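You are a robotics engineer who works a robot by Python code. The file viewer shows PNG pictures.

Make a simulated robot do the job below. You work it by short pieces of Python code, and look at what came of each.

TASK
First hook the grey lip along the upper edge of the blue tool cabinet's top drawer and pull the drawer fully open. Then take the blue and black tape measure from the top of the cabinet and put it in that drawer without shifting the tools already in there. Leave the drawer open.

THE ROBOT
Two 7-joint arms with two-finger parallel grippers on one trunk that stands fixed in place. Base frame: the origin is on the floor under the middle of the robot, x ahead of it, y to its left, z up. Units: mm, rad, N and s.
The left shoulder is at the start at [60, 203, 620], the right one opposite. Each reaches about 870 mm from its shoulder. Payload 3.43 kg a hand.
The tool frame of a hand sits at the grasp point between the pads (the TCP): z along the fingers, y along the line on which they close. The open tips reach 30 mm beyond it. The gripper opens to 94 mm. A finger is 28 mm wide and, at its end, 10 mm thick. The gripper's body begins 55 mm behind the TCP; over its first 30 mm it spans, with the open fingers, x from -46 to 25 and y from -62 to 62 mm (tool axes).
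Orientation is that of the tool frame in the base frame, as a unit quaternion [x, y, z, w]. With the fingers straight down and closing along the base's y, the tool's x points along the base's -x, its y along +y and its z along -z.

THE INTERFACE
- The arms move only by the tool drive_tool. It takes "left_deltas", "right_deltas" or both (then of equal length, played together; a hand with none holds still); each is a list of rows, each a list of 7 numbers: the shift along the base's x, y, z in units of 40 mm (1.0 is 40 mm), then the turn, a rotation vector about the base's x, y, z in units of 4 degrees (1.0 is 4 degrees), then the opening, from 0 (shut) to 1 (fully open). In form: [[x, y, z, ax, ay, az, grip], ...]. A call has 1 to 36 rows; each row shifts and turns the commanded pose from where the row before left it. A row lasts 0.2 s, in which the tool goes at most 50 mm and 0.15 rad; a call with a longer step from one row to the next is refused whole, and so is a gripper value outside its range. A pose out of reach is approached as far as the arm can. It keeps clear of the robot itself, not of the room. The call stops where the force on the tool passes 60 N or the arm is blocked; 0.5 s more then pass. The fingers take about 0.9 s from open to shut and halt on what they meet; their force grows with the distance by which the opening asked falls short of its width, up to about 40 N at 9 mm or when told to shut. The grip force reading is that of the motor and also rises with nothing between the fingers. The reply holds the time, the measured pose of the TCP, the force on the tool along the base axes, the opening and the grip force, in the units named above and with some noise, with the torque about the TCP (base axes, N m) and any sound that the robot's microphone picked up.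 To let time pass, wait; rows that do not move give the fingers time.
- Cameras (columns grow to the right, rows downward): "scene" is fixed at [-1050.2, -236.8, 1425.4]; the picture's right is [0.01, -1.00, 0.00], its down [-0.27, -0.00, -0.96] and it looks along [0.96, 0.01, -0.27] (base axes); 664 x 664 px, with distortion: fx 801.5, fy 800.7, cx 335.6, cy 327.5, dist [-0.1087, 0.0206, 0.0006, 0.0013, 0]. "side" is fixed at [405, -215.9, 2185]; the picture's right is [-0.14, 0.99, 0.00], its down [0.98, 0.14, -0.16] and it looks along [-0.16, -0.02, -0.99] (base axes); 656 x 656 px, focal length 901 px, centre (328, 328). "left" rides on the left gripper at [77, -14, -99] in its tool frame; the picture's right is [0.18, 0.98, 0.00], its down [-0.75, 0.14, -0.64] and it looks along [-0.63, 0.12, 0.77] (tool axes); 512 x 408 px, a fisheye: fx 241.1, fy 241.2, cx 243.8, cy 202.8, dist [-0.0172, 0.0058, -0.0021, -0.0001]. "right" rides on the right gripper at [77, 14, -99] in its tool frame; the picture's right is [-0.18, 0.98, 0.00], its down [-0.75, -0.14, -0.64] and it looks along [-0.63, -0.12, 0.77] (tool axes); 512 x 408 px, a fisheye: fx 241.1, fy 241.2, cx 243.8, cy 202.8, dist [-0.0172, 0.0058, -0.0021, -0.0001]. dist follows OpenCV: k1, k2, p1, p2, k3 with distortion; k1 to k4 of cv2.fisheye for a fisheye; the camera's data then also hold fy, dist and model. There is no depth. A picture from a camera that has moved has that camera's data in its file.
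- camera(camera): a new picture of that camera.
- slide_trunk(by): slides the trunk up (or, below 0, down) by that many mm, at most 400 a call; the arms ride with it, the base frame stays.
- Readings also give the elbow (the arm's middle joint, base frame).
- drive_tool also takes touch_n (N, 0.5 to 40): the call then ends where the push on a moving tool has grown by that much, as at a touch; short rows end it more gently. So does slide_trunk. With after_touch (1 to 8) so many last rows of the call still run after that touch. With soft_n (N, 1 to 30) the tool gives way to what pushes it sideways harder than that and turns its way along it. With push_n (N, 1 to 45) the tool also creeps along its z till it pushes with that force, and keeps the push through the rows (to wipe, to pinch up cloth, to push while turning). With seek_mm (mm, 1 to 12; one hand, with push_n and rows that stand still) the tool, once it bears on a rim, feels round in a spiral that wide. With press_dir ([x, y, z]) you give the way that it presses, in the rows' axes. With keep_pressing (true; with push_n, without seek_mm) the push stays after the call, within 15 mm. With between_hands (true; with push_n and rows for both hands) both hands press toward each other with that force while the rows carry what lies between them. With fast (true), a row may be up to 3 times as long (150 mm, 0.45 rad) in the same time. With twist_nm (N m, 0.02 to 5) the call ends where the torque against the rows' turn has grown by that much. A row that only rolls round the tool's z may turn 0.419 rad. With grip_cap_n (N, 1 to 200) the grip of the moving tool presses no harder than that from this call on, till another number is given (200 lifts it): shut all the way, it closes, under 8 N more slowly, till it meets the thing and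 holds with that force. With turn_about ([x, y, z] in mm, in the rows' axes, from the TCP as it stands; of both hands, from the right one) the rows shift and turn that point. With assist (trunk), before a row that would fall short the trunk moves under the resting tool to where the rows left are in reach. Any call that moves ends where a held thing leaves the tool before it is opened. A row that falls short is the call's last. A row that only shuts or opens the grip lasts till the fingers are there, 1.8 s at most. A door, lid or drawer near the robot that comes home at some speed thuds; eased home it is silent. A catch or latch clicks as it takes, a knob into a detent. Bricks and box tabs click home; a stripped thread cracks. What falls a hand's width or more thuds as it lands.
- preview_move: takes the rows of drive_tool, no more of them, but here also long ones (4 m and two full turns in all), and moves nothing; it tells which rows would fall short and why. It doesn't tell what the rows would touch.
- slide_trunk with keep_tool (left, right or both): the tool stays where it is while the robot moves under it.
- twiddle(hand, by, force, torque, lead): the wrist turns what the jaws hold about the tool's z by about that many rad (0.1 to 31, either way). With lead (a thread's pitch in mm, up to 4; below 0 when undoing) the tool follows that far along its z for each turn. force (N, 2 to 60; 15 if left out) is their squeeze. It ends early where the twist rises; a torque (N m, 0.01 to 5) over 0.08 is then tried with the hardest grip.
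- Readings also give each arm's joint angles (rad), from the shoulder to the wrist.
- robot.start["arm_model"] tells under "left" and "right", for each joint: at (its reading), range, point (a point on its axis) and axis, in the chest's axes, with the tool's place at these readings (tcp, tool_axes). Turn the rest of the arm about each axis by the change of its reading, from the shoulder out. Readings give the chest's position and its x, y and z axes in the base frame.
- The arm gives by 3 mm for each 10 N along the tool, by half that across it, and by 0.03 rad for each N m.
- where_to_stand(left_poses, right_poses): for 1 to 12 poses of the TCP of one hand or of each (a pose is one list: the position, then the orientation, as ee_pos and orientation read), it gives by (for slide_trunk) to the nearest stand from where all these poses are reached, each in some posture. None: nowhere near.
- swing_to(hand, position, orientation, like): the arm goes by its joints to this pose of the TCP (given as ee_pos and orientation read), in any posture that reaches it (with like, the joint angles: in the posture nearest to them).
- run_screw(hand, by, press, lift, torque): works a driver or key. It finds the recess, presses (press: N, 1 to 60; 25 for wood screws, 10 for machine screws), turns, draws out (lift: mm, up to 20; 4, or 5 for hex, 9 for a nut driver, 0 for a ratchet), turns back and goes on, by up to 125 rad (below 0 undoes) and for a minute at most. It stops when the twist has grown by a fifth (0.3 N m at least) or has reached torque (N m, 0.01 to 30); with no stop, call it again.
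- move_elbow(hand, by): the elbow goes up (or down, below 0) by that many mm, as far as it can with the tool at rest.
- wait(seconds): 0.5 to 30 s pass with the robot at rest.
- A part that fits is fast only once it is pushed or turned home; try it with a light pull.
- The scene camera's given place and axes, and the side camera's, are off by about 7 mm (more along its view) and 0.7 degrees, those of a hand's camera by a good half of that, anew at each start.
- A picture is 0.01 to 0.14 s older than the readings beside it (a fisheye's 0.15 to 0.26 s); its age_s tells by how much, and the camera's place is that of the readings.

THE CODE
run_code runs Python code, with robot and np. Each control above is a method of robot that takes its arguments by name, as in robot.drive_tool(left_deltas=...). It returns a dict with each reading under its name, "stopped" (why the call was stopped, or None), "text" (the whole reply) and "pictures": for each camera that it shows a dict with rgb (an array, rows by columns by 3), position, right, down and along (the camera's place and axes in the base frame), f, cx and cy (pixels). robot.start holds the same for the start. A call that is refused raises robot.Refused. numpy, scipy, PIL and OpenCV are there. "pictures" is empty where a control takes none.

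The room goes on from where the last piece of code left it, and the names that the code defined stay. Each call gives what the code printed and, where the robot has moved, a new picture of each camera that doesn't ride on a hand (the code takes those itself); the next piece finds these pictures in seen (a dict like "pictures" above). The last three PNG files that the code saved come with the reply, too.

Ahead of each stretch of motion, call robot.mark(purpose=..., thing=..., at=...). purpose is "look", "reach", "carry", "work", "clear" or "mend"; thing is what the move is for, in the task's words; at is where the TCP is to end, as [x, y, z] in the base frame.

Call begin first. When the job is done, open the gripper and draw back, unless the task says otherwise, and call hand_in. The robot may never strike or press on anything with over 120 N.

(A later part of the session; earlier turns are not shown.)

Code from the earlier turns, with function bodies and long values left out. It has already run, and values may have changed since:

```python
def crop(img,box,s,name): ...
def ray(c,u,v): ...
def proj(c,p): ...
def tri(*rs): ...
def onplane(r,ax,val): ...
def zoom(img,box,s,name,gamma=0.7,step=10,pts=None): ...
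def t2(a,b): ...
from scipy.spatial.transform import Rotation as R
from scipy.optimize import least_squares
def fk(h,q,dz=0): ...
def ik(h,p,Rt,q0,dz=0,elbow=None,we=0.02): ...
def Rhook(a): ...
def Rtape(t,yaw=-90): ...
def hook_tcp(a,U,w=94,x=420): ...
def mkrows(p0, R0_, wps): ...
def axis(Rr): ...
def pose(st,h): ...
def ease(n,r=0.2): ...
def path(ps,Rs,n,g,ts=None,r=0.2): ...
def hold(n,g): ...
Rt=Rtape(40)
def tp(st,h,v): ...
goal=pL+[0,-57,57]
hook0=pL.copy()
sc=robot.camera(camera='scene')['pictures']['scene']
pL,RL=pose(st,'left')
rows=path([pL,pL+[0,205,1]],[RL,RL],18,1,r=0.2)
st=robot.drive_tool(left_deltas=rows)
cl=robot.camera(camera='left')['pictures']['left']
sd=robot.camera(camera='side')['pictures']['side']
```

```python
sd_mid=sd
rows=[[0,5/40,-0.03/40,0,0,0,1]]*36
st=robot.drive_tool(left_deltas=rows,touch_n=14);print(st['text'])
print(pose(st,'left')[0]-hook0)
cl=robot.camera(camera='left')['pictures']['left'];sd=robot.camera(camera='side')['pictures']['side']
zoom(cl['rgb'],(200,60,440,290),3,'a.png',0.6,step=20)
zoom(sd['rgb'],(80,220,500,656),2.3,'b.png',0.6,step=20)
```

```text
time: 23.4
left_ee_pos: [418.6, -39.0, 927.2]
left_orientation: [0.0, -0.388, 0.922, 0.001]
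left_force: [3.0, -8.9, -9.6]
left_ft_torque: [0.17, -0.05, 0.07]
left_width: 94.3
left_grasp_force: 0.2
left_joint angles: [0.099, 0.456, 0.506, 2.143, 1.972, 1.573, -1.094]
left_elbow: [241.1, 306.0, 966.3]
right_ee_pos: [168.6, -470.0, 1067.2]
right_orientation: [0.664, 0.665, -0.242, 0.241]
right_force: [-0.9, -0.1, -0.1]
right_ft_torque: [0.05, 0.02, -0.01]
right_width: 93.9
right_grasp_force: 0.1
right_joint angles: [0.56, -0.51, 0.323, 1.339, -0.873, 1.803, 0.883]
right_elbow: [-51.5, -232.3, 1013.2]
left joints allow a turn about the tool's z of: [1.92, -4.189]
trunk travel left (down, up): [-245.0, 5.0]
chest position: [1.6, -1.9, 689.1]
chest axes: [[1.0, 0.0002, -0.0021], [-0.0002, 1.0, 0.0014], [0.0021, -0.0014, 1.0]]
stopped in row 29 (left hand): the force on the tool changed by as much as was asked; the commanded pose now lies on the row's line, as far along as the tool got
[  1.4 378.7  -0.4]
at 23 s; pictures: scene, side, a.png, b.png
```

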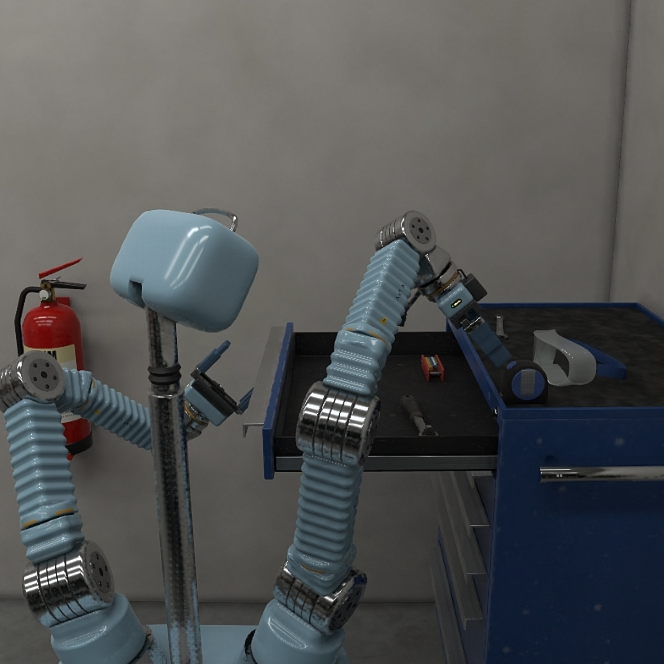

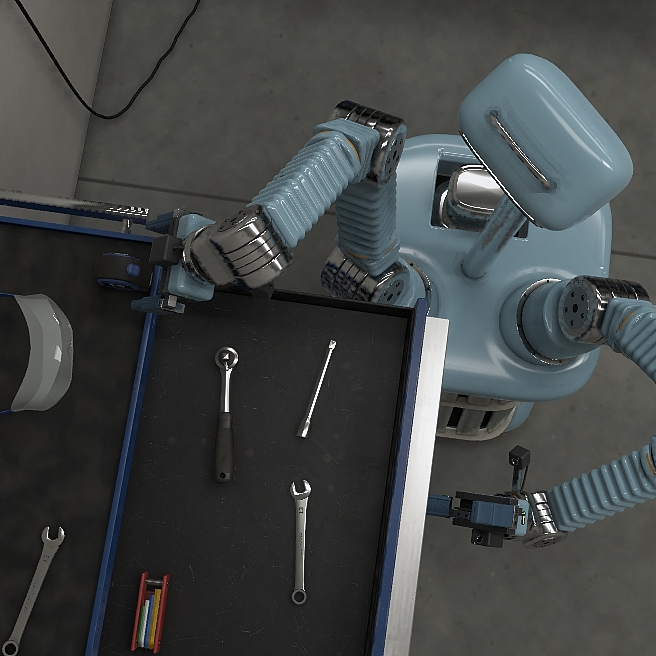

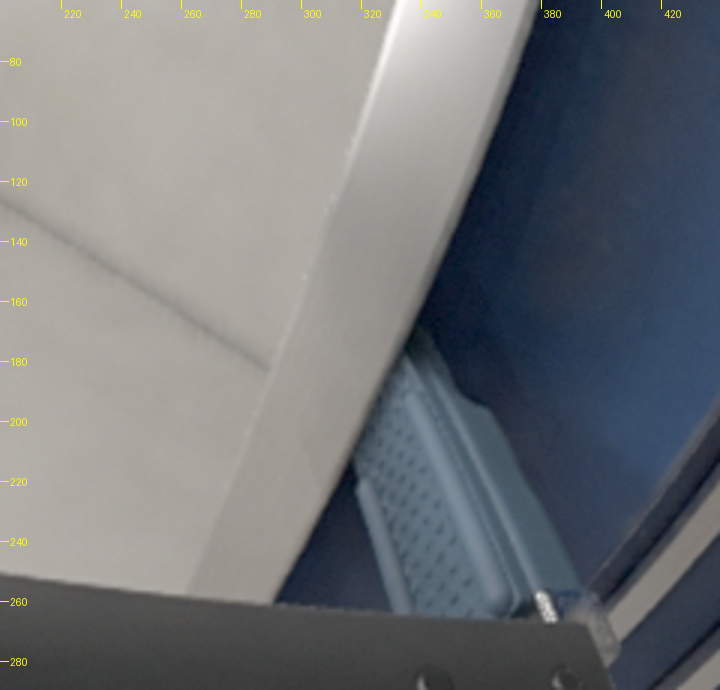

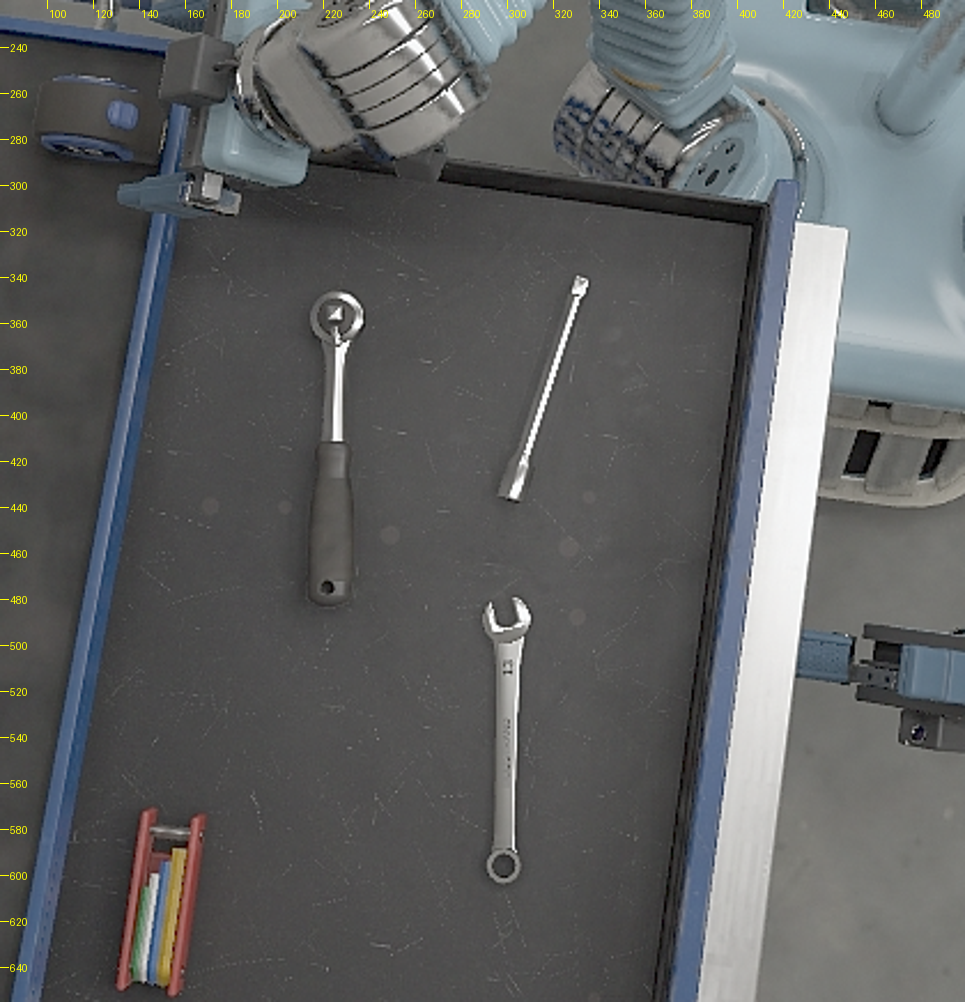

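```python
def edge_u(pic,v=450,u0=395,u1=460):
    g=pic['rgb'][v-2:v+3,u0:u1].astype(float).mean((0,2));d=-np.diff(g);i=d.argmax();w=d[i-1:i+2];return u0+i+.5+(w[2]-w[0])/w.sum()
e0=edge_u(sd,380)
p0=pose(st,'left')[0]
st=robot.drive_tool(left_deltas=[[0,2/40,0,0,0,0,1]]*7,touch_n=13);print(st['text'])
sd=robot.camera(camera='side')['pictures']['side']
print(pose(st,'left')[0]-p0,e0,edge_u(sd,380))
```

```text
time: 24.7
left_ee_pos: [418.6, -39.1, 927.2]
left_orientation: [0.001, -0.388, 0.922, 0.0]
left_force: [1.1, -9.4, -8.2]
left_ft_torque: [0.15, -0.05, 0.11]
left_width: 94.3
left_grasp_force: 0.3
left_joint angles: [0.099, 0.456, 0.506, 2.143, 1.972, 1.573, -1.093]
left_elbow: [241.1, 306.0, 966.3]
right_ee_pos: [168.5, -469.9, 1067.3]
right_orientation: [0.664, 0.665, -0.241, 0.242]
right_force: [0.0, 0.0, -0.5]
right_ft_torque: [0.03, -0.02, 0.03]
right_width: 93.9
right_grasp_force: 0.1
right_joint angles: [0.56, -0.51, 0.323, 1.339, -0.873, 1.803, 0.885]
right_elbow: [-51.5, -232.3, 1013.2]
left joints allow a turn about the tool's z of: [1.92, -4.189]
trunk travel left (down, up): [-245.0, 5.0]
chest position: [1.4, -2.0, 689.2]
chest axes: [[1.0, 0.0002, -0.0019], [-0.0002, 1.0, 0.0016], [0.0019, -0.0016, 1.0]]
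stopped in row 4 (left hand): the force on the tool changed by as much as was asked; the commanded pose now lies on the row's line, as far along as the tool got
[ 0.  -0.1  0. ] 441.3260028999517 441.33261183261186
at 25 s; pictures: scene, side
```

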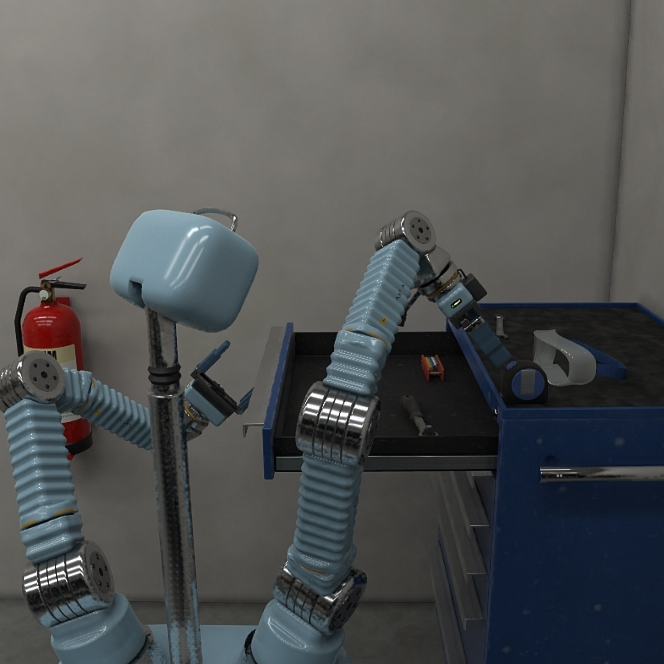

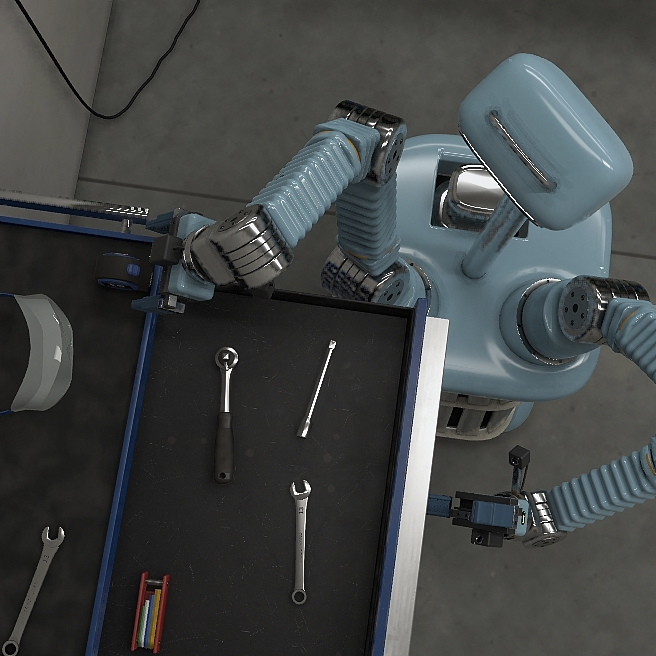

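```python
sc=seen['scene'];sd=seen['side'];sd_open=sd;sc_open=sc
cr=robot.camera(camera='right')['pictures']['right']
zoom(sc['rgb'],(360,310,520,490),6,'a.png',0.45)
zoom(sc['rgb'],(230,310,330,490),6,'c.png',0.45)
zoom(cr['rgb'],(140,0,360,210),4.5,'b.png',0.5,step=20)
```

```text
at 25 s; pictures: a.png, c.png, b.png
```

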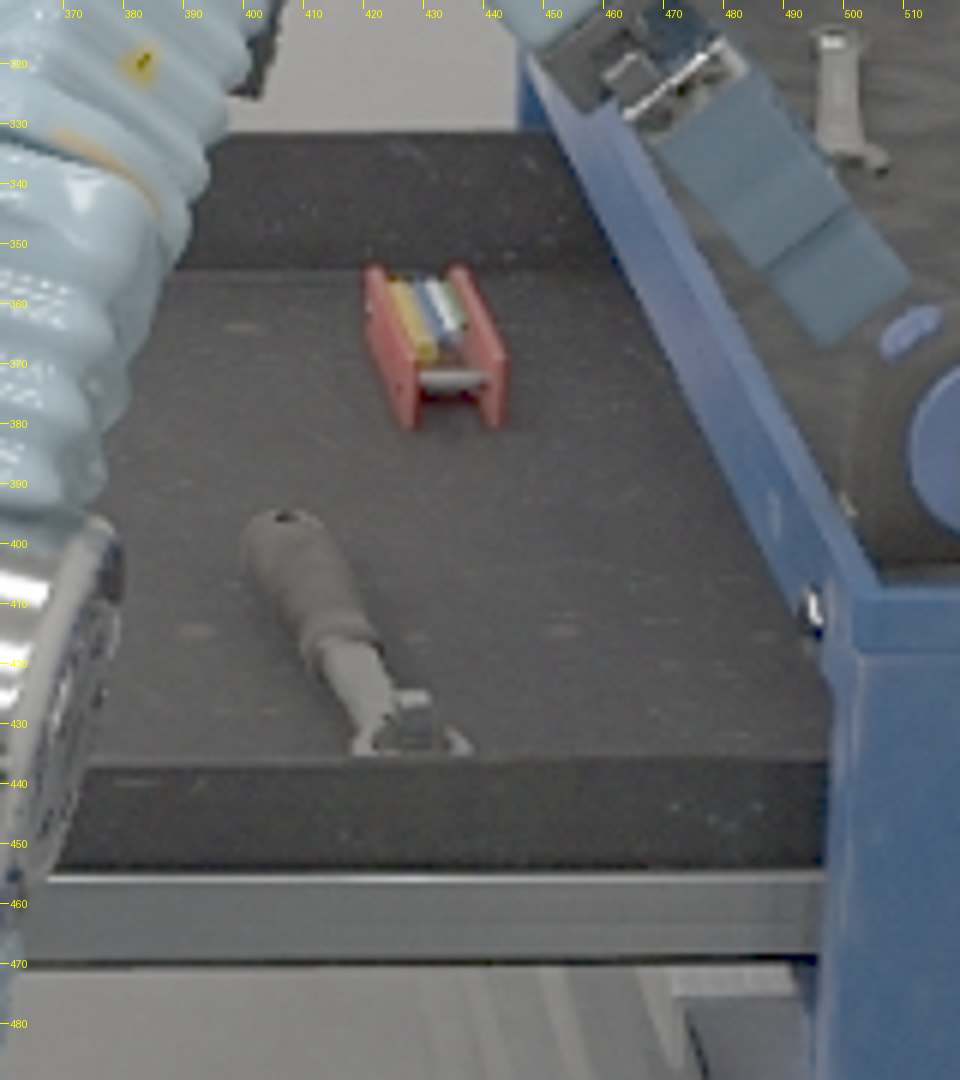

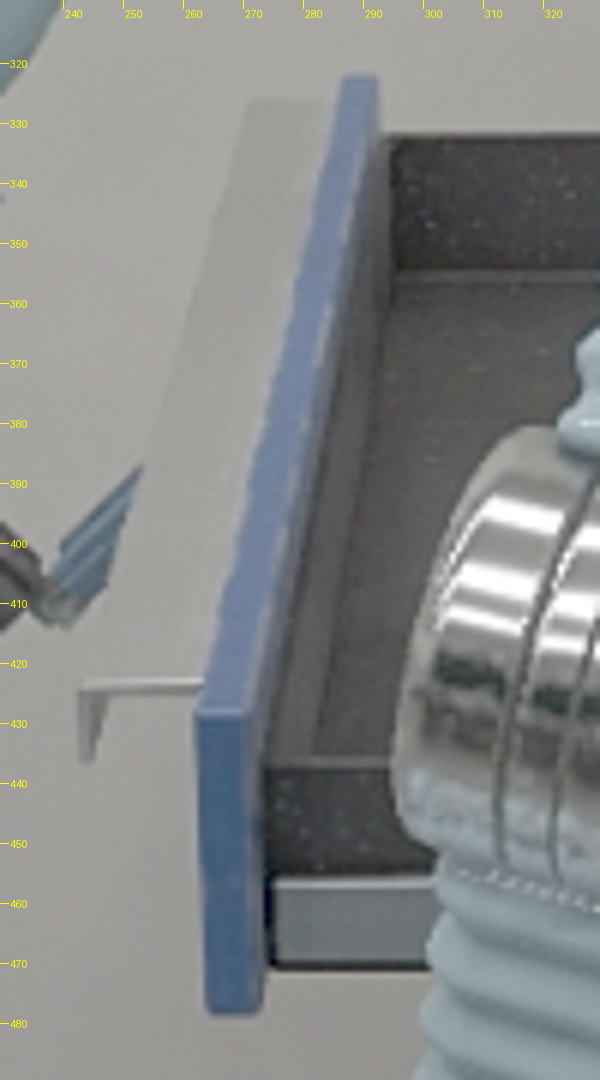

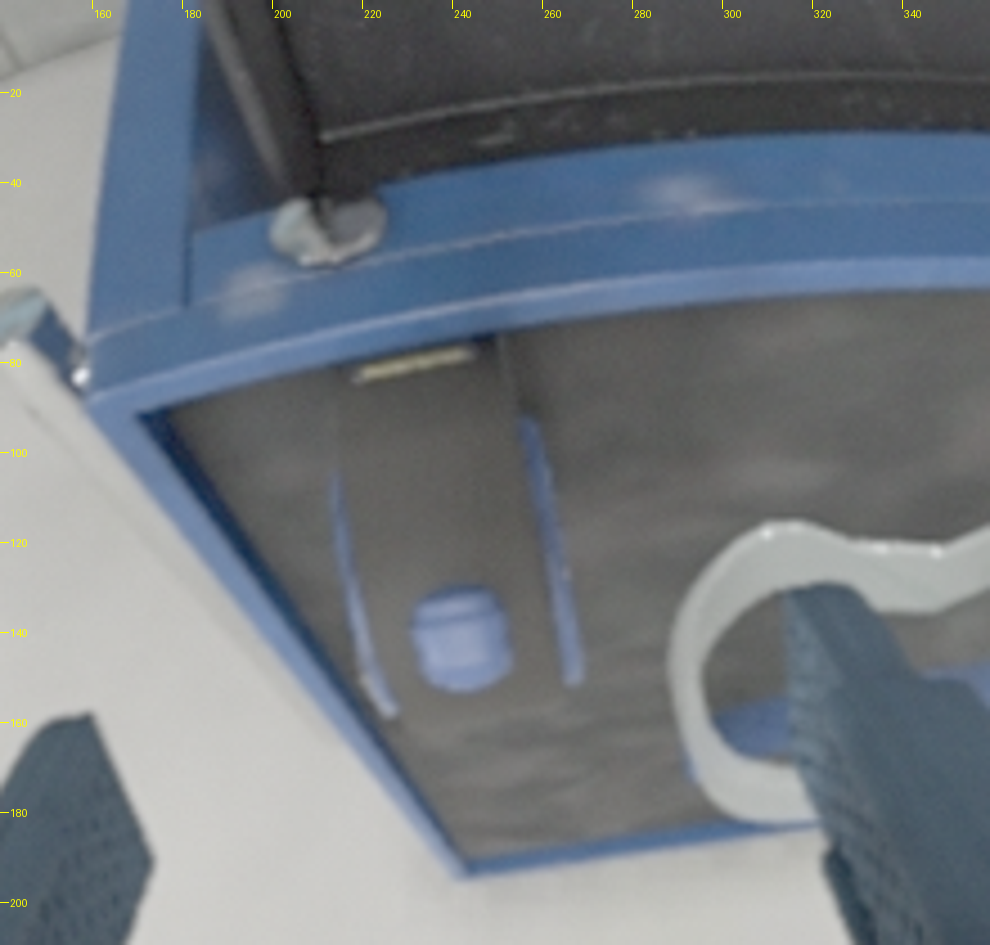

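```python
def adj(c,v):
    c=dict(c);Q=R.from_rotvec(np.radians(v[3:]));c['position']=np.array(c['position'])+v[:3]
    for k in('right','down','along'):c[k]=Q.apply(c[k])
    return c
cams={'S':sc,'T':sd,'R':cr}
obs={'corner':{'S':(501.5,409),'T':(163.5,238.5),'R':(159,87.5)},
'button':{'S':(511,365),'T':(133,269.3),'R':(242,142)},
'lock':{'S':(495,411),'T':(163,275),'R':(212,51)},
'tab':{'S':(501,393.5),'T':(150.5,279),'R':(231,80.5)},
'ratchet top':{'S':(428,425.5),'T':(226,356)},
'ratchet hole':{'S':(407,395.5),'T':(222.5,475)},
'front corner':{'S':(262,428),'T':(425.5,298.5)},
'lip corner':{'S':(242.5,423.5),'T':(448,319)},
'lip6':{'S':(400+97/3.5,270+970/3.5),'T':(184,635.3)},
'wrench':{'S':(500.5,336),'T':(150/2.8,170+1035/2.8)},
'hexbolt':{'S':(435,372.5),'T':(154,581.5)},
'side wall corner':{'S':(274,436.5),'T':(412,307.5)}}
pPre=np.array([416.8,-360.9,869.0]);RPre=R.from_quat([0,-0.384,0.923,0.001])
anch=[('S',(pPre,RPre),(-14,47,1),(431,404)),('S',(pPre,RPre),(14,57,1),(435.5,412)),('S',(pPre,RPre),(-14,-57,1),(393.7,368.3)),('S',(pPre,RPre),(14,-47,1),(397.8,375.8)),
('T',(pPre,RPre),(14,57,1),(190,459)),('T',(pPre,RPre),(-14,57,1),(187.5,478.5)),
('S',(np.array([168.5,-469.9,1067.3]),R.from_quat([0.664,0.665,-0.241,0.242])),(14,-57,1),(497.5,367)),('S',(np.array([168.5,-469.9,1067.3]),R.from_quat([0.664,0.665,-0.241,0.242])),(-14,-57,1),(511.5,356)),
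('R',pose(st,'right'),(14,-47,1),(159.5,158)),('R',pose(st,'right'),(-14,-47,1),(173.5,190)),('R',pose(st,'right'),(14,47,1),(314.5,130))]
names=list(obs);X0=np.array([tri(*[ray(cams[k],*uv) for k,uv in obs[n].items()])[0] for n in names])
def unpack(x):
    C={k:adj(cams[k],x[6*i:6*i+6]) for i,k in enumerate('STR')};return C,x[18],x[19:].reshape(-1,3)
def res(x):
    C,zt,X=unpack(x);e=[]
    for n,p in zip(names,X):
        for k,uv in obs[n].items(): e+=list((proj(C[k],p)-uv)/(1.0 if k!='R' else 2))
    for k,(p,Q),v,uv in anch: e+=list((proj(C[k],p+Q.apply([v[0],v[1],zt]))-uv)/(1.0 if k!='R' else 2))
    e+=list(x[:18]/np.array([5,5,5,.45,.45,.45]*2+[2.5,2.5,2.5,.25,.25,.25]))+[(zt-30)/2]
    return np.array(e)
s=least_squares(res,np.concatenate([np.zeros(18),[30],X0.ravel()]))
C,zt,X=unpack(s.x);print(s.x[:19].round(2),np.abs(s.fun).max())
for n,a,b in zip(names,X0,X):print(n,a,b.round(1))
print(s.fun.round(1))
xw=X[-1][0]
print('near wall bottom',onplane(ray(C['S'],274,471),0,xw))
print('tape base corners', onplane(ray(C['S'],546,403),0,150),onplane(ray(C['S'],506,403),0,150),'disc centre',onplane(ray(C['S'],527.5,384),0,147),'disc top',onplane(ray(C['S'],528,367.5),0,147),'top',onplane(ray(C['S'],526,359.5),0,180))
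print('tape top edges',[onplane(ray(C['T'],*p),2,1022) for p in[(112,254.5),(110,277.5),(125,256),(123,279)]])
print('tape caps right cam',[onplane(ray(C['R'],*p),2,z) for p,z in[((213,103),980),((225,158),1012),((257,93),980),((267,151),1012)]])
```

```text
[ 2.93 -4.7  -1.48  0.16 -0.21 -0.17  0.56  0.37 -0.95 -0.07  0.18 -0.13  0.45 -3.55  2.54 -0.09  0.1   0.03 27.94] 1.4201996774028678
corner [ 112.2 -485.4  965.7] [ 110.5 -488.5  969.3]
button [ 171.  -507.7 1018.3] [ 169.3 -510.6 1021.7]
lock [ 158.7 -483.3  942.9] [ 156.9 -486.2  947. ]
tab [ 170.6 -494.1  969.3] [ 169.  -496.9  973.1]
ratchet top [ 253.1 -386.1  878. ] [ 249.7 -389.1  883.8]
ratchet hole [ 423.5 -363.2  869.9] [ 419.4 -367.   876.4]
front corner [ 135.5 -109.5  921.3] [ 134.  -113.9  927.5]
lip corner [159.9 -74.4 918.5] [158.5 -79.  925.1]
lip6 [ 749.6 -452.2  333. ] [ 741.  -455.   346.3]
wrench [ 537.7 -562.3  958.7] [ 532.7 -565.2  963.9]
hexbolt [ 584.9 -436.1  862.2] [ 579.6 -440.   869.1]
side wall corner [ 147.4 -126.4  901.5] [ 145.7 -130.7  908. ]
[ 0.8 -0.1  0.3  0.9 -0.9  0.2 -0.2 -0.2 -0.3  0.1 -0.3 -0.2 -0.4  0.2 -0.3  0.5 -0.5  0.5 -0.3 -0.1 -0.4 -0.3  0.1 -0.3 -0.5  0.1 -0.4 -0.1  0.2 -0.   0.2
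  0.   0.7  0.   0.6  0.   0.2  0.   0.2  0.  -0.5  0.  -0.4 -0.1 -0.4  0.1 -0.3 -0.1  0.4 -0.1  0.3  0.1  0.1  0.   0.1  0.  -0.7 -0.5 -0.1  0.1  0.1 -0.3
  0.5  0.3  0.5 -0.5 -0.2 -0.8 -0.2  0.3  0.4  0.1  0.9 -0.6  1.2  0.7 -0.3  0.4  0.6 -0.9 -0.3  0.4 -0.5 -0.4  0.1  0.1 -0.2 -0.2  0.4 -0.3  0.2 -1.4  1.
 -0.3  0.4  0.1 -1. ]
near wall bottom [ 145.7 -129.   846.6]
tape base corners [ 150.  -567.   963.4] [ 150.  -502.4  963.7] disc centre [ 147.  -534.3  996.9] disc top [ 147.  -533.3 1024.5] top [ 180.  -537.2 1027.1]
tape top edges [array([ 153.3, -541.2, 1022. ]), array([ 184.4, -538.2, 1022. ]), array([ 152.9, -523.8, 1022. ]), array([ 184. , -520.9, 1022. ])]
tape caps right cam [array([ 149.9, -513.9,  980. ]), array([ 146.9, -561.8, 1012. ]), array([ 186.9, -511.1,  980. ]), array([ 187.4, -561.1, 1012. ])]
at 25 s; pictures: none, as the robot has not moved
```

```python
toolpx={'ratchet head':(226,357),'ratchet end':(222,482),'ext a':(332,342),'ext b':(301,436),'spanner a':(300,488),'spanner b':(298,596),'hex a':(156,573),'hex b':(144,650)}
for k,v in toolpx.items():print(k,onplane(ray(C['T'],*v),2,860))
print('floor corner',onplane(ray(C['T'],406,318),2,851))
pL,RL=pose(st,'left')
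end=pL+[0,115,-55]
rows=[[0,-1/40,-3/40,0,0,0,1],[0,0,-3/40,0,0,0,1]]+path([pL+[0,-1,-6],pL+[0,24,-35],end],[RL,RL,RL],8,1,r=0.3)
print(np.round(np.cumsum(np.array(rows)[:,:3],0)*40,1))
pv=robot.preview_move(left_deltas=rows)['text'];print(pv)
if 'every row' in pv:
    robot.mark(purpose="clear",thing="grey lip of the top drawer",at=[float(v) for v in end])
    st=robot.drive_tool(left_deltas=rows);print(st['text'])
    sd=robot.camera(camera='side')['pictures']['side'];print(edge_u(sd,380))
```

```text
ratchet head [ 248.4 -391.3  860. ]
ratchet end [ 429.6 -368.3  860. ]
ext a [ 204.3 -238.9  860. ]
ext b [ 348.1 -264.5  860. ]
spanner a [ 422.3 -255.2  860. ]
spanner b [ 572.  -236.2  860. ]
hex a [ 568.9 -441.1  860. ]
hex b [ 674.7 -439.9  860. ]
floor corner [ 151.4 -134.   851. ]
[[  0.   -1.   -3. ]
 [  0.   -1.   -6. ]
 [  0.    3.3 -12.9]
 [  0.   13.6 -26.8]
 [  0.   29.  -37.3]
 [  0.   46.6 -44.1]
 [  0.   66.1 -49.6]
 [  0.   87.8 -53.4]
 [  0.  106.1 -54.8]
 [  0.  115.  -55. ]]
every row is in reach
time: 27.1
left_ee_pos: [419.1, 77.0, 875.5]
left_orientation: [0.002, -0.385, 0.923, 0.0]
left_force: [0.1, -0.4, 0.2]
left_ft_torque: [0.01, -0.02, 0.01]
left_width: 94.3
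left_grasp_force: 0.1
left_joint angles: [0.333, 0.421, 0.372, 2.22, 1.724, 1.81, -1.028]
left_elbow: [226.1, 346.7, 954.7]
right_ee_pos: [167.4, -466.7, 1068.0]
right_orientation: [0.664, 0.665, -0.241, 0.242]
right_force: [-1.1, 0.9, -0.2]
right_ft_torque: [0.0, 0.03, -0.02]
right_width: 93.9
right_grasp_force: 0.1
right_joint angles: [0.56, -0.508, 0.323, 1.339, -0.873, 1.801, 0.885]
right_elbow: [-51.5, -232.3, 1013.2]
left joints allow a turn about the tool's z of: [1.92, -4.014]
trunk travel left (down, up): [-245.0, 5.0]
chest position: [0.9, -0.4, 688.1]
chest axes: [[1.0, 0.0, -0.0013], [0.0, 1.0, 0.0001], [0.0013, -0.0001, 1.0]]
441.3225726959093
at 27 s; pictures: scene, side
```

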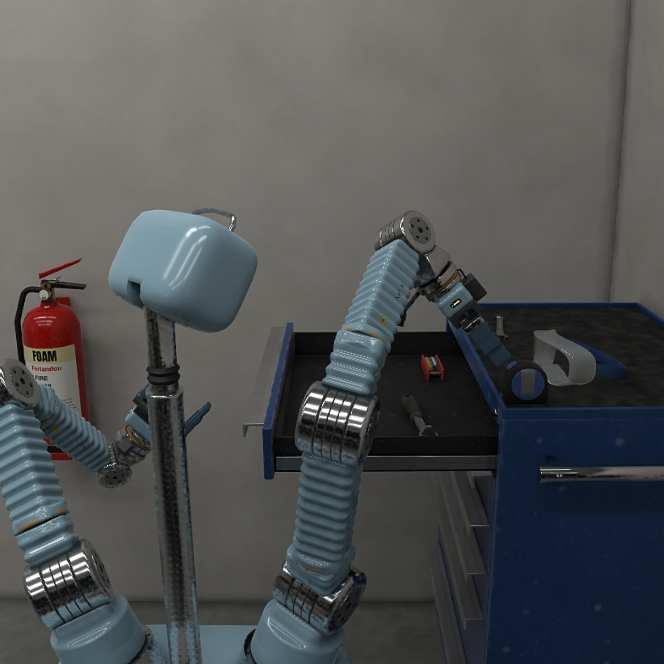

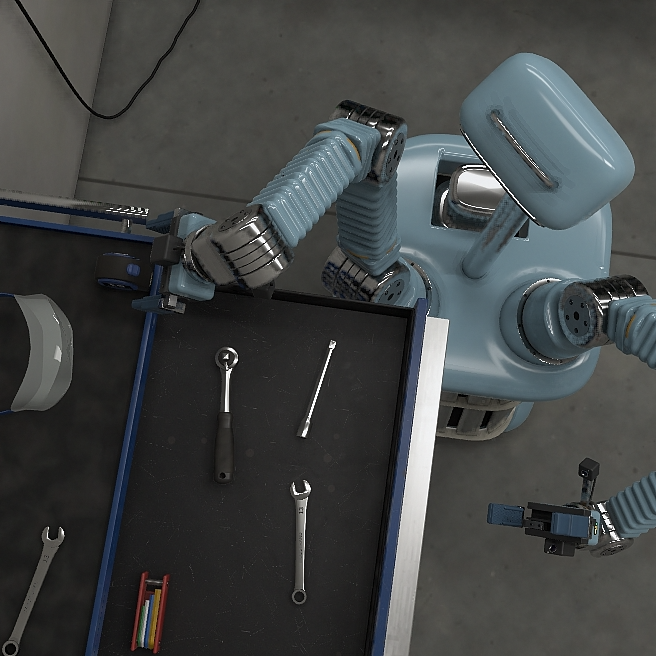

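```python
pR,RR=pose(st,'right')
grasp=np.array([167.5,-529,1003.]);place=np.array([218,-307,1003-110.])
rows=path([pR,grasp],[RR,Rt],8,(1,0.75),r=0.3)
carry=path([grasp,grasp+[0,5,32],[195,-440,1040],[216,-325,975],place+[0,0,20]],[Rt]*5,16,0)
pv=robot.preview_move(right_deltas=rows+carry+path([place+[0,0,20],place-[0,0,5]],[Rt,Rt],3,0))['text'];print(pv)
if 'every row' in pv:
    robot.mark(purpose="reach",thing="blue and black tape measure",at=[float(v) for v in grasp])
    st=robot.drive_tool(right_deltas=rows);print(st['text'])
    cr=robot.camera(camera='right')['pictures']['right'];sc=robot.camera(camera='scene')['pictures']['scene']
    zoom(cr['rgb'],(100,40,400,300),3.3,'a.png',0.55,step=20)
    zoom(sc['rgb'],(440,310,580,430),7,'b.png',0.5)
```

```text
every row is in reach
time: 29.2
left_ee_pos: [419.2, 76.8, 875.9]
left_orientation: [0.001, -0.384, 0.923, 0.0]
left_force: [-0.4, 0.5, 0.0]
left_ft_torque: [0.0, 0.02, 0.0]
left_width: 94.3
left_grasp_force: 0.0
left_joint angles: [0.333, 0.422, 0.372, 2.218, 1.724, 1.81, -1.028]
left_elbow: [226.1, 346.7, 954.7]
right_ee_pos: [167.3, -531.6, 1003.4]
right_orientation: [0.665, 0.665, -0.24, 0.242]
right_force: [0.0, -1.0, 0.0]
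right_ft_torque: [-0.01, -0.01, -0.02]
right_width: 70.8
right_grasp_force: 0.1
right_joint angles: [0.513, -0.541, 0.091, 1.555, -0.862, 1.539, 0.899]
right_elbow: [-65.4, -239.0, 1008.2]
right joints allow a turn about the tool's z of: [3.142, -4.014]
trunk travel left (down, up): [-245.0, 5.0]
chest position: [0.9, -0.5, 688.1]
chest axes: [[1.0, 0.0, -0.0012], [0.0, 1.0, 0.0003], [0.0012, -0.0003, 1.0]]
at 29 s; pictures: scene, side, a.png, b.png
```

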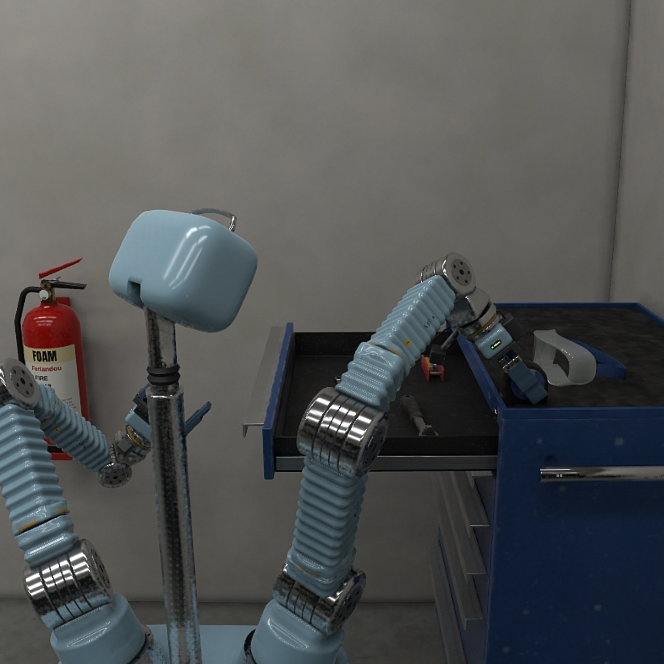

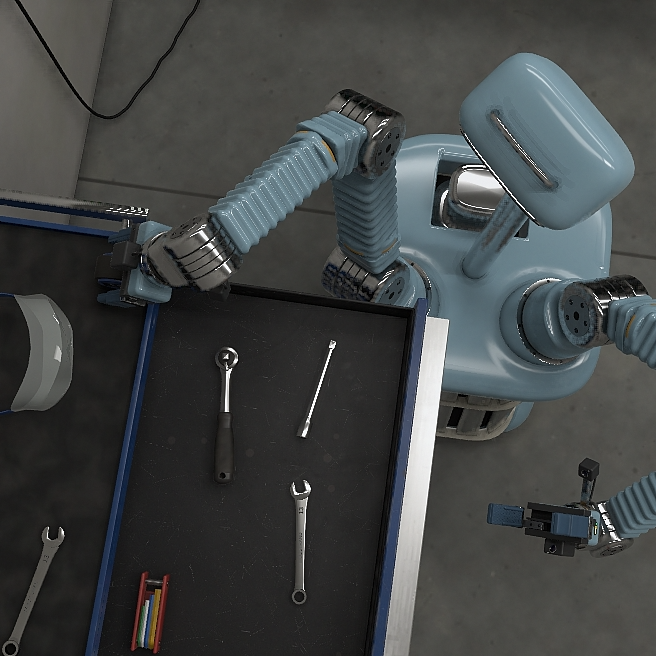

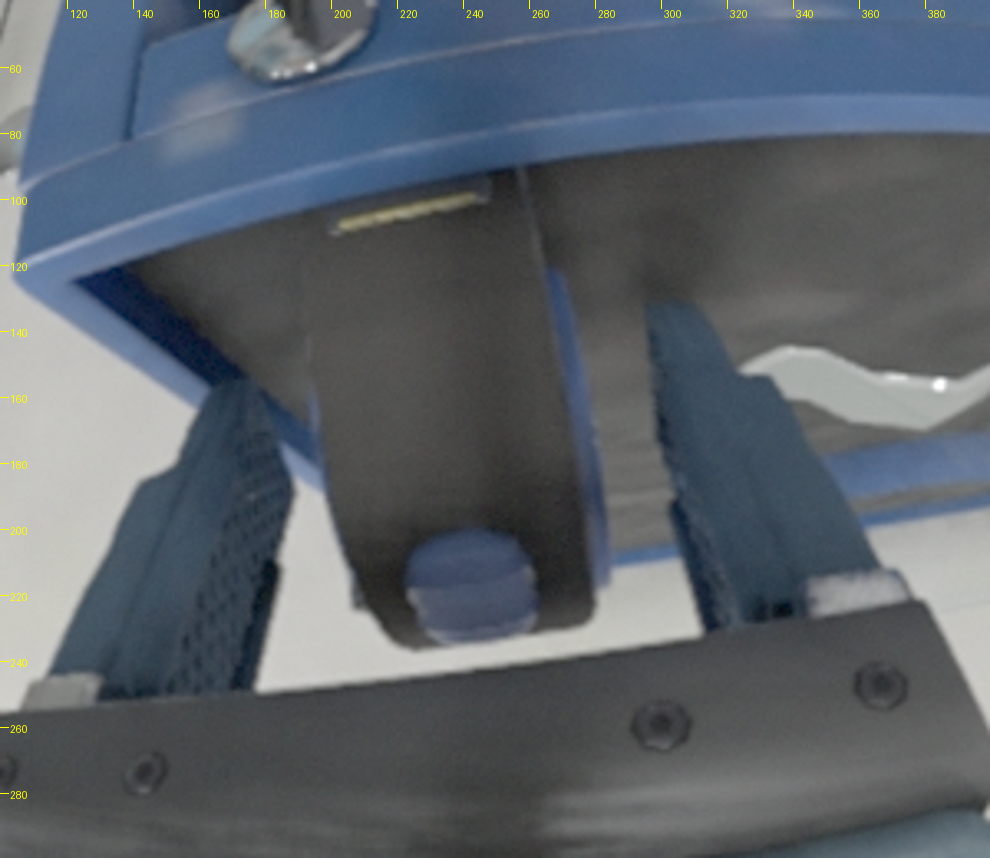

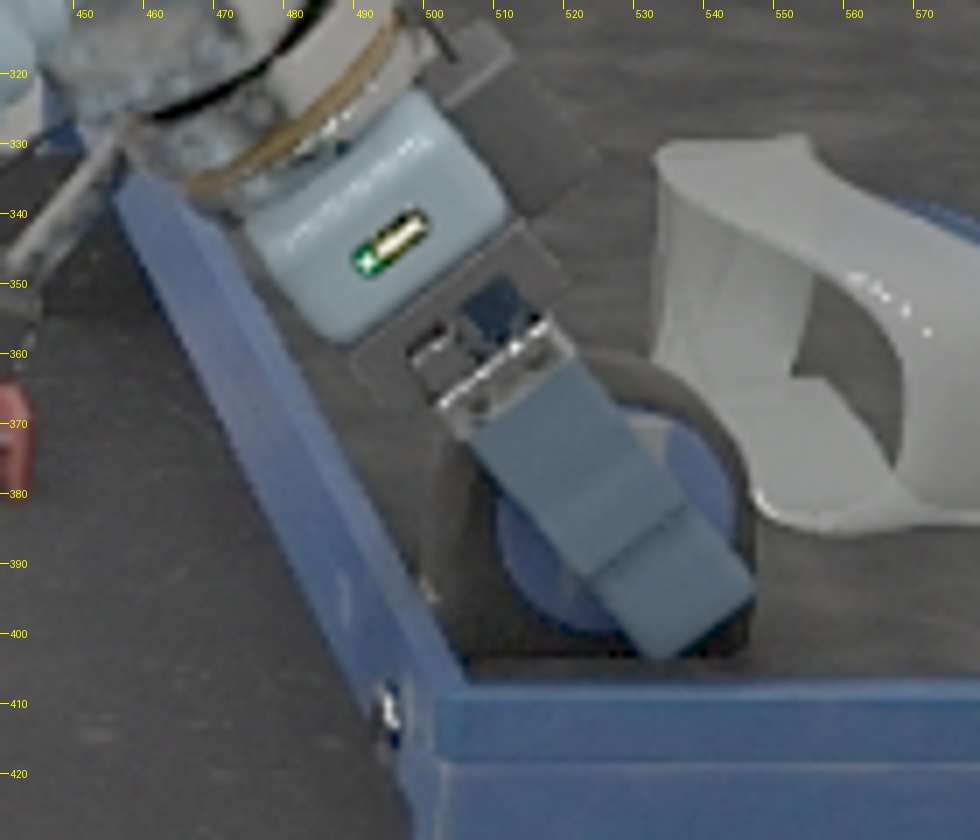

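```python
st=robot.drive_tool(right_deltas=hold(1,0));print(st['text'])
if 30<st['right_width']<48 and st['right_grasp_force']>20:
    pR,RR=pose(st,'right');gpos=pR.copy()
    above=np.array([218,-309,925.])
    carry=path([pR,pR+[0,0,22],pR+[4,25,38],[195,-420,1036],[215,-325,985],above],[Rt]*6,17,0,r=0.2)
    print(np.round(pR+np.cumsum(np.array(carry)[:,:3],0)*40,0))
    pv=robot.preview_move(right_deltas=carry)['text'];print(pv)
    if 'every row' in pv:
        robot.mark(purpose="carry",thing="blue and black tape measure, into the top drawer",at=[218.,-309.,893.])
        st=robot.drive_tool(right_deltas=carry);print(st['text'])
cr=robot.camera(camera='right')['pictures']['right'];sd=robot.camera(camera='side')['pictures']['side']
zoom(cr['rgb'],(0,0,512,408),2,'a.png',0.55,step=40)
zoom(sd['rgb'],(150,230,450,480),3.3,'b.png',0.6,step=20)
```

```text
time: 30.8
left_ee_pos: [419.2, 76.9, 875.9]
left_orientation: [0.001, -0.384, 0.923, 0.0]
left_force: [-0.5, 0.4, 0.0]
left_mean force: [0.04, -0.17, -0.02]
left_ft_torque: [0.02, -0.01, 0.02]
left_width: 94.3
left_grasp_force: 0.1
left_joint angles: [0.333, 0.422, 0.372, 2.218, 1.724, 1.81, -1.028]
left_elbow: [226.1, 346.7, 954.7]
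right_ee_pos: [167.4, -530.8, 1004.4]
right_orientation: [0.665, 0.665, -0.24, 0.24]
right_force: [0.4, 0.8, 1.4]
right_mean force: [0.22, 0.23, 0.7]
right_ft_torque: [0.06, -0.02, -0.02]
right_width: 36.1
right_grasp_force: 40.1
right_joint angles: [0.513, -0.538, 0.091, 1.55, -0.862, 1.543, 0.894]
right_elbow: [-64.6, -240.3, 1010.6]
right joints allow a turn about the tool's z of: [3.142, -4.014]
trunk travel left (down, up): [-245.0, 5.0]
chest position: [0.8, -0.4, 688.1]
chest axes: [[1.0, 0.0, -0.0012], [0.0, 1.0, 0.0001], [0.0012, -0.0001, 1.0]]
[[ 167. -531. 1012.]
 [ 167. -531. 1024.]
 [ 169. -520. 1038.]
 [ 173. -499. 1042.]
 [ 178. -478. 1042.]
 [ 185. -457. 1040.]
 [ 191. -436. 1038.]
 [ 196. -416. 1035.]
 [ 201. -394. 1030.]
 [ 206. -372. 1021.]
 [ 210. -352. 1010.]
 [ 213. -335.  997.]
 [ 215. -324.  983.]
 [ 217. -316.  966.]
 [ 218. -311.  946.]
 [ 218. -309.  932.]
 [ 218. -309.  925.]]
every row is in reach
time: 34.5
left_ee_pos: [417.9, 78.8, 874.2]
left_orientation: [0.001, -0.384, 0.923, 0.0]
left_force: [0.2, -0.3, -0.2]
left_ft_torque: [-0.01, 0.01, -0.03]
left_width: 94.3
left_grasp_force: 0.1
left_joint angles: [0.335, 0.422, 0.372, 2.218, 1.723, 1.812, -1.028]
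left_elbow: [227.1, 346.0, 955.7]
right_ee_pos: [219.3, -310.6, 923.7]
right_orientation: [0.664, 0.665, -0.241, 0.242]
right_force: [0.0, -0.6, -2.3]
right_ft_torque: [0.0, 0.0, -0.01]
right_width: 36.1
right_grasp_force: 40.1
right_joint angles: [0.635, -0.716, 0.698, 1.984, -0.613, 1.649, 1.436]
right_elbow: [-89.8, -166.3, 998.0]
right joints allow a turn about the tool's z of: [0.873, -4.712]
trunk travel left (down, up): [-245.0, 5.0]
chest position: [0.9, -0.1, 688.3]
chest axes: [[1.0, 0.0, -0.0013], [0.0, 1.0, -0.0002], [0.0013, 0.0002, 1.0]]
at 35 s; pictures: scene, side, a.png, b.png
```

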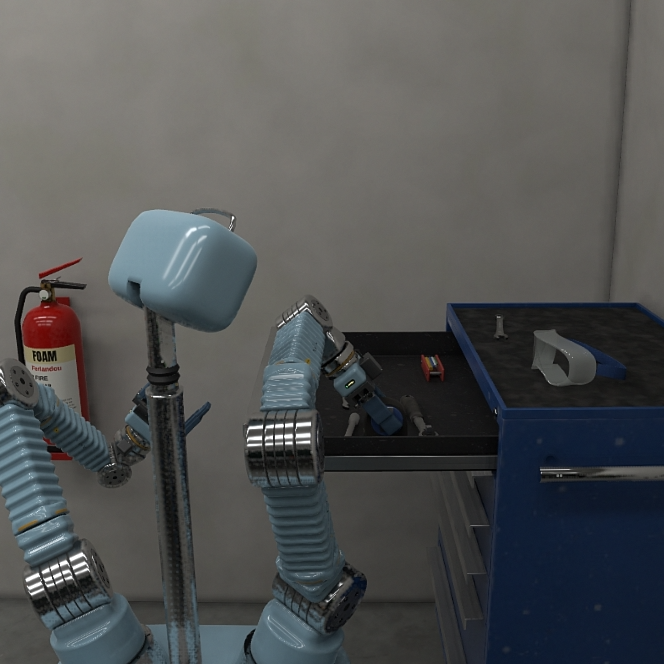

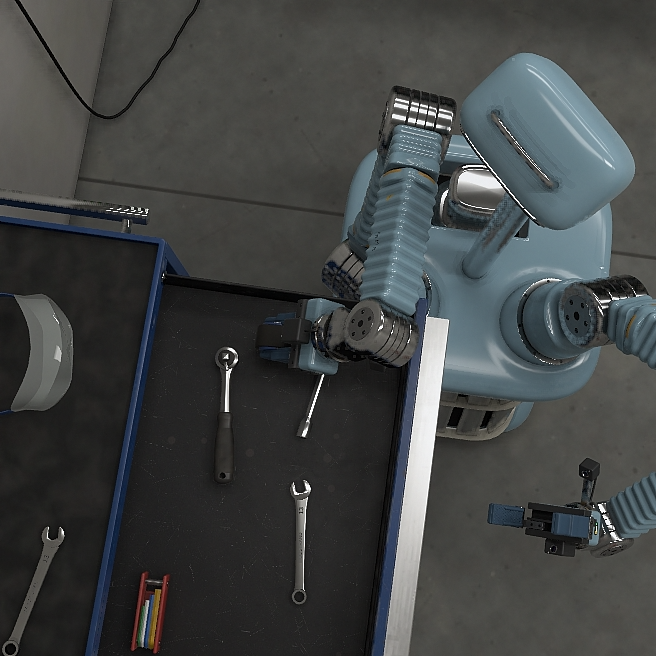

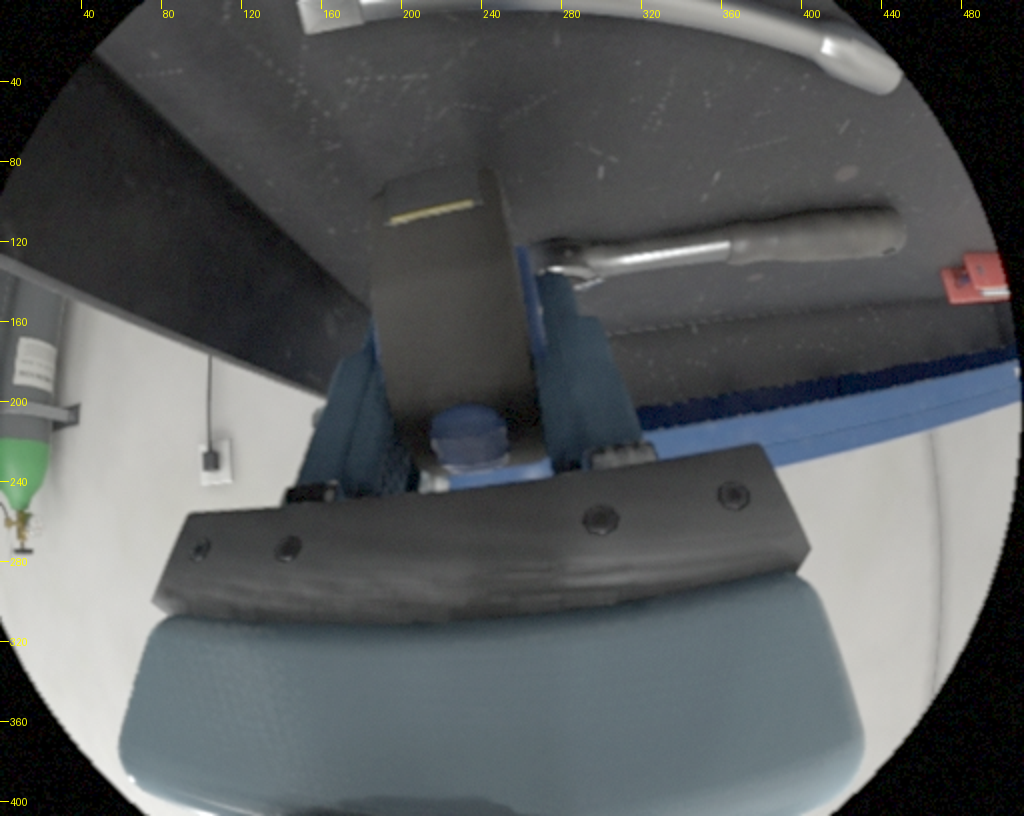

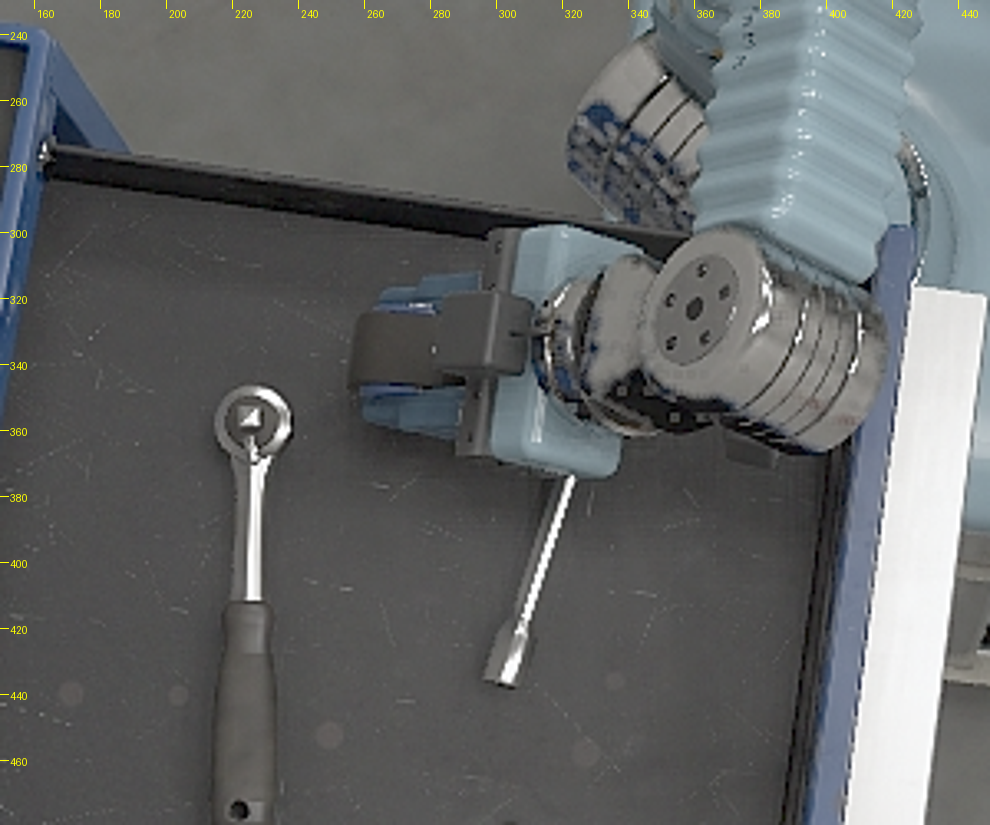

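```python
rows=[[0,0,-5/40,0,0,0,0]]*4+[[0,0,-3/40,0,0,0,0]]*9
st=robot.drive_tool(right_deltas=rows,touch_n=4);print(st['text'])
cr=robot.camera(camera='right')['pictures']['right'];sd=robot.camera(camera='side')['pictures']['side']
zoom(cr['rgb'],(0,0,512,408),2,'a.png',0.55,step=40)
```

```text
time: 36.8
left_ee_pos: [417.9, 78.8, 874.2]
left_orientation: [0.001, -0.384, 0.923, 0.0]
left_force: [0.1, 0.0, -0.3]
left_ft_torque: [0.0, -0.02, 0.02]
left_width: 94.3
left_grasp_force: 0.0
left_joint angles: [0.335, 0.422, 0.372, 2.218, 1.723, 1.812, -1.028]
left_elbow: [227.1, 346.0, 955.7]
right_ee_pos: [217.6, -310.6, 895.3]
right_orientation: [0.664, 0.665, -0.241, 0.242]
right_force: [0.9, 0.0, -1.9]
right_ft_torque: [-0.04, -0.02, 0.01]
right_width: 36.1
right_grasp_force: 39.8
right_joint angles: [0.625, -0.737, 0.696, 2.082, -0.6, 1.588, 1.482]
right_elbow: [-96.2, -163.1, 994.7]
right joints allow a turn about the tool's z of: [0.873, -4.887]
trunk travel left (down, up): [-245.0, 5.0]
chest position: [0.9, -0.1, 688.2]
chest axes: [[1.0, 0.0, -0.0013], [0.0, 1.0, -0.0003], [0.0013, 0.0003, 1.0]]
stopped in row 9 (right hand): the force on the tool changed by as much as was asked; the commanded pose now lies on the row's line, as far along as the tool got
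at 37 s; pictures: scene, side, a.png
```

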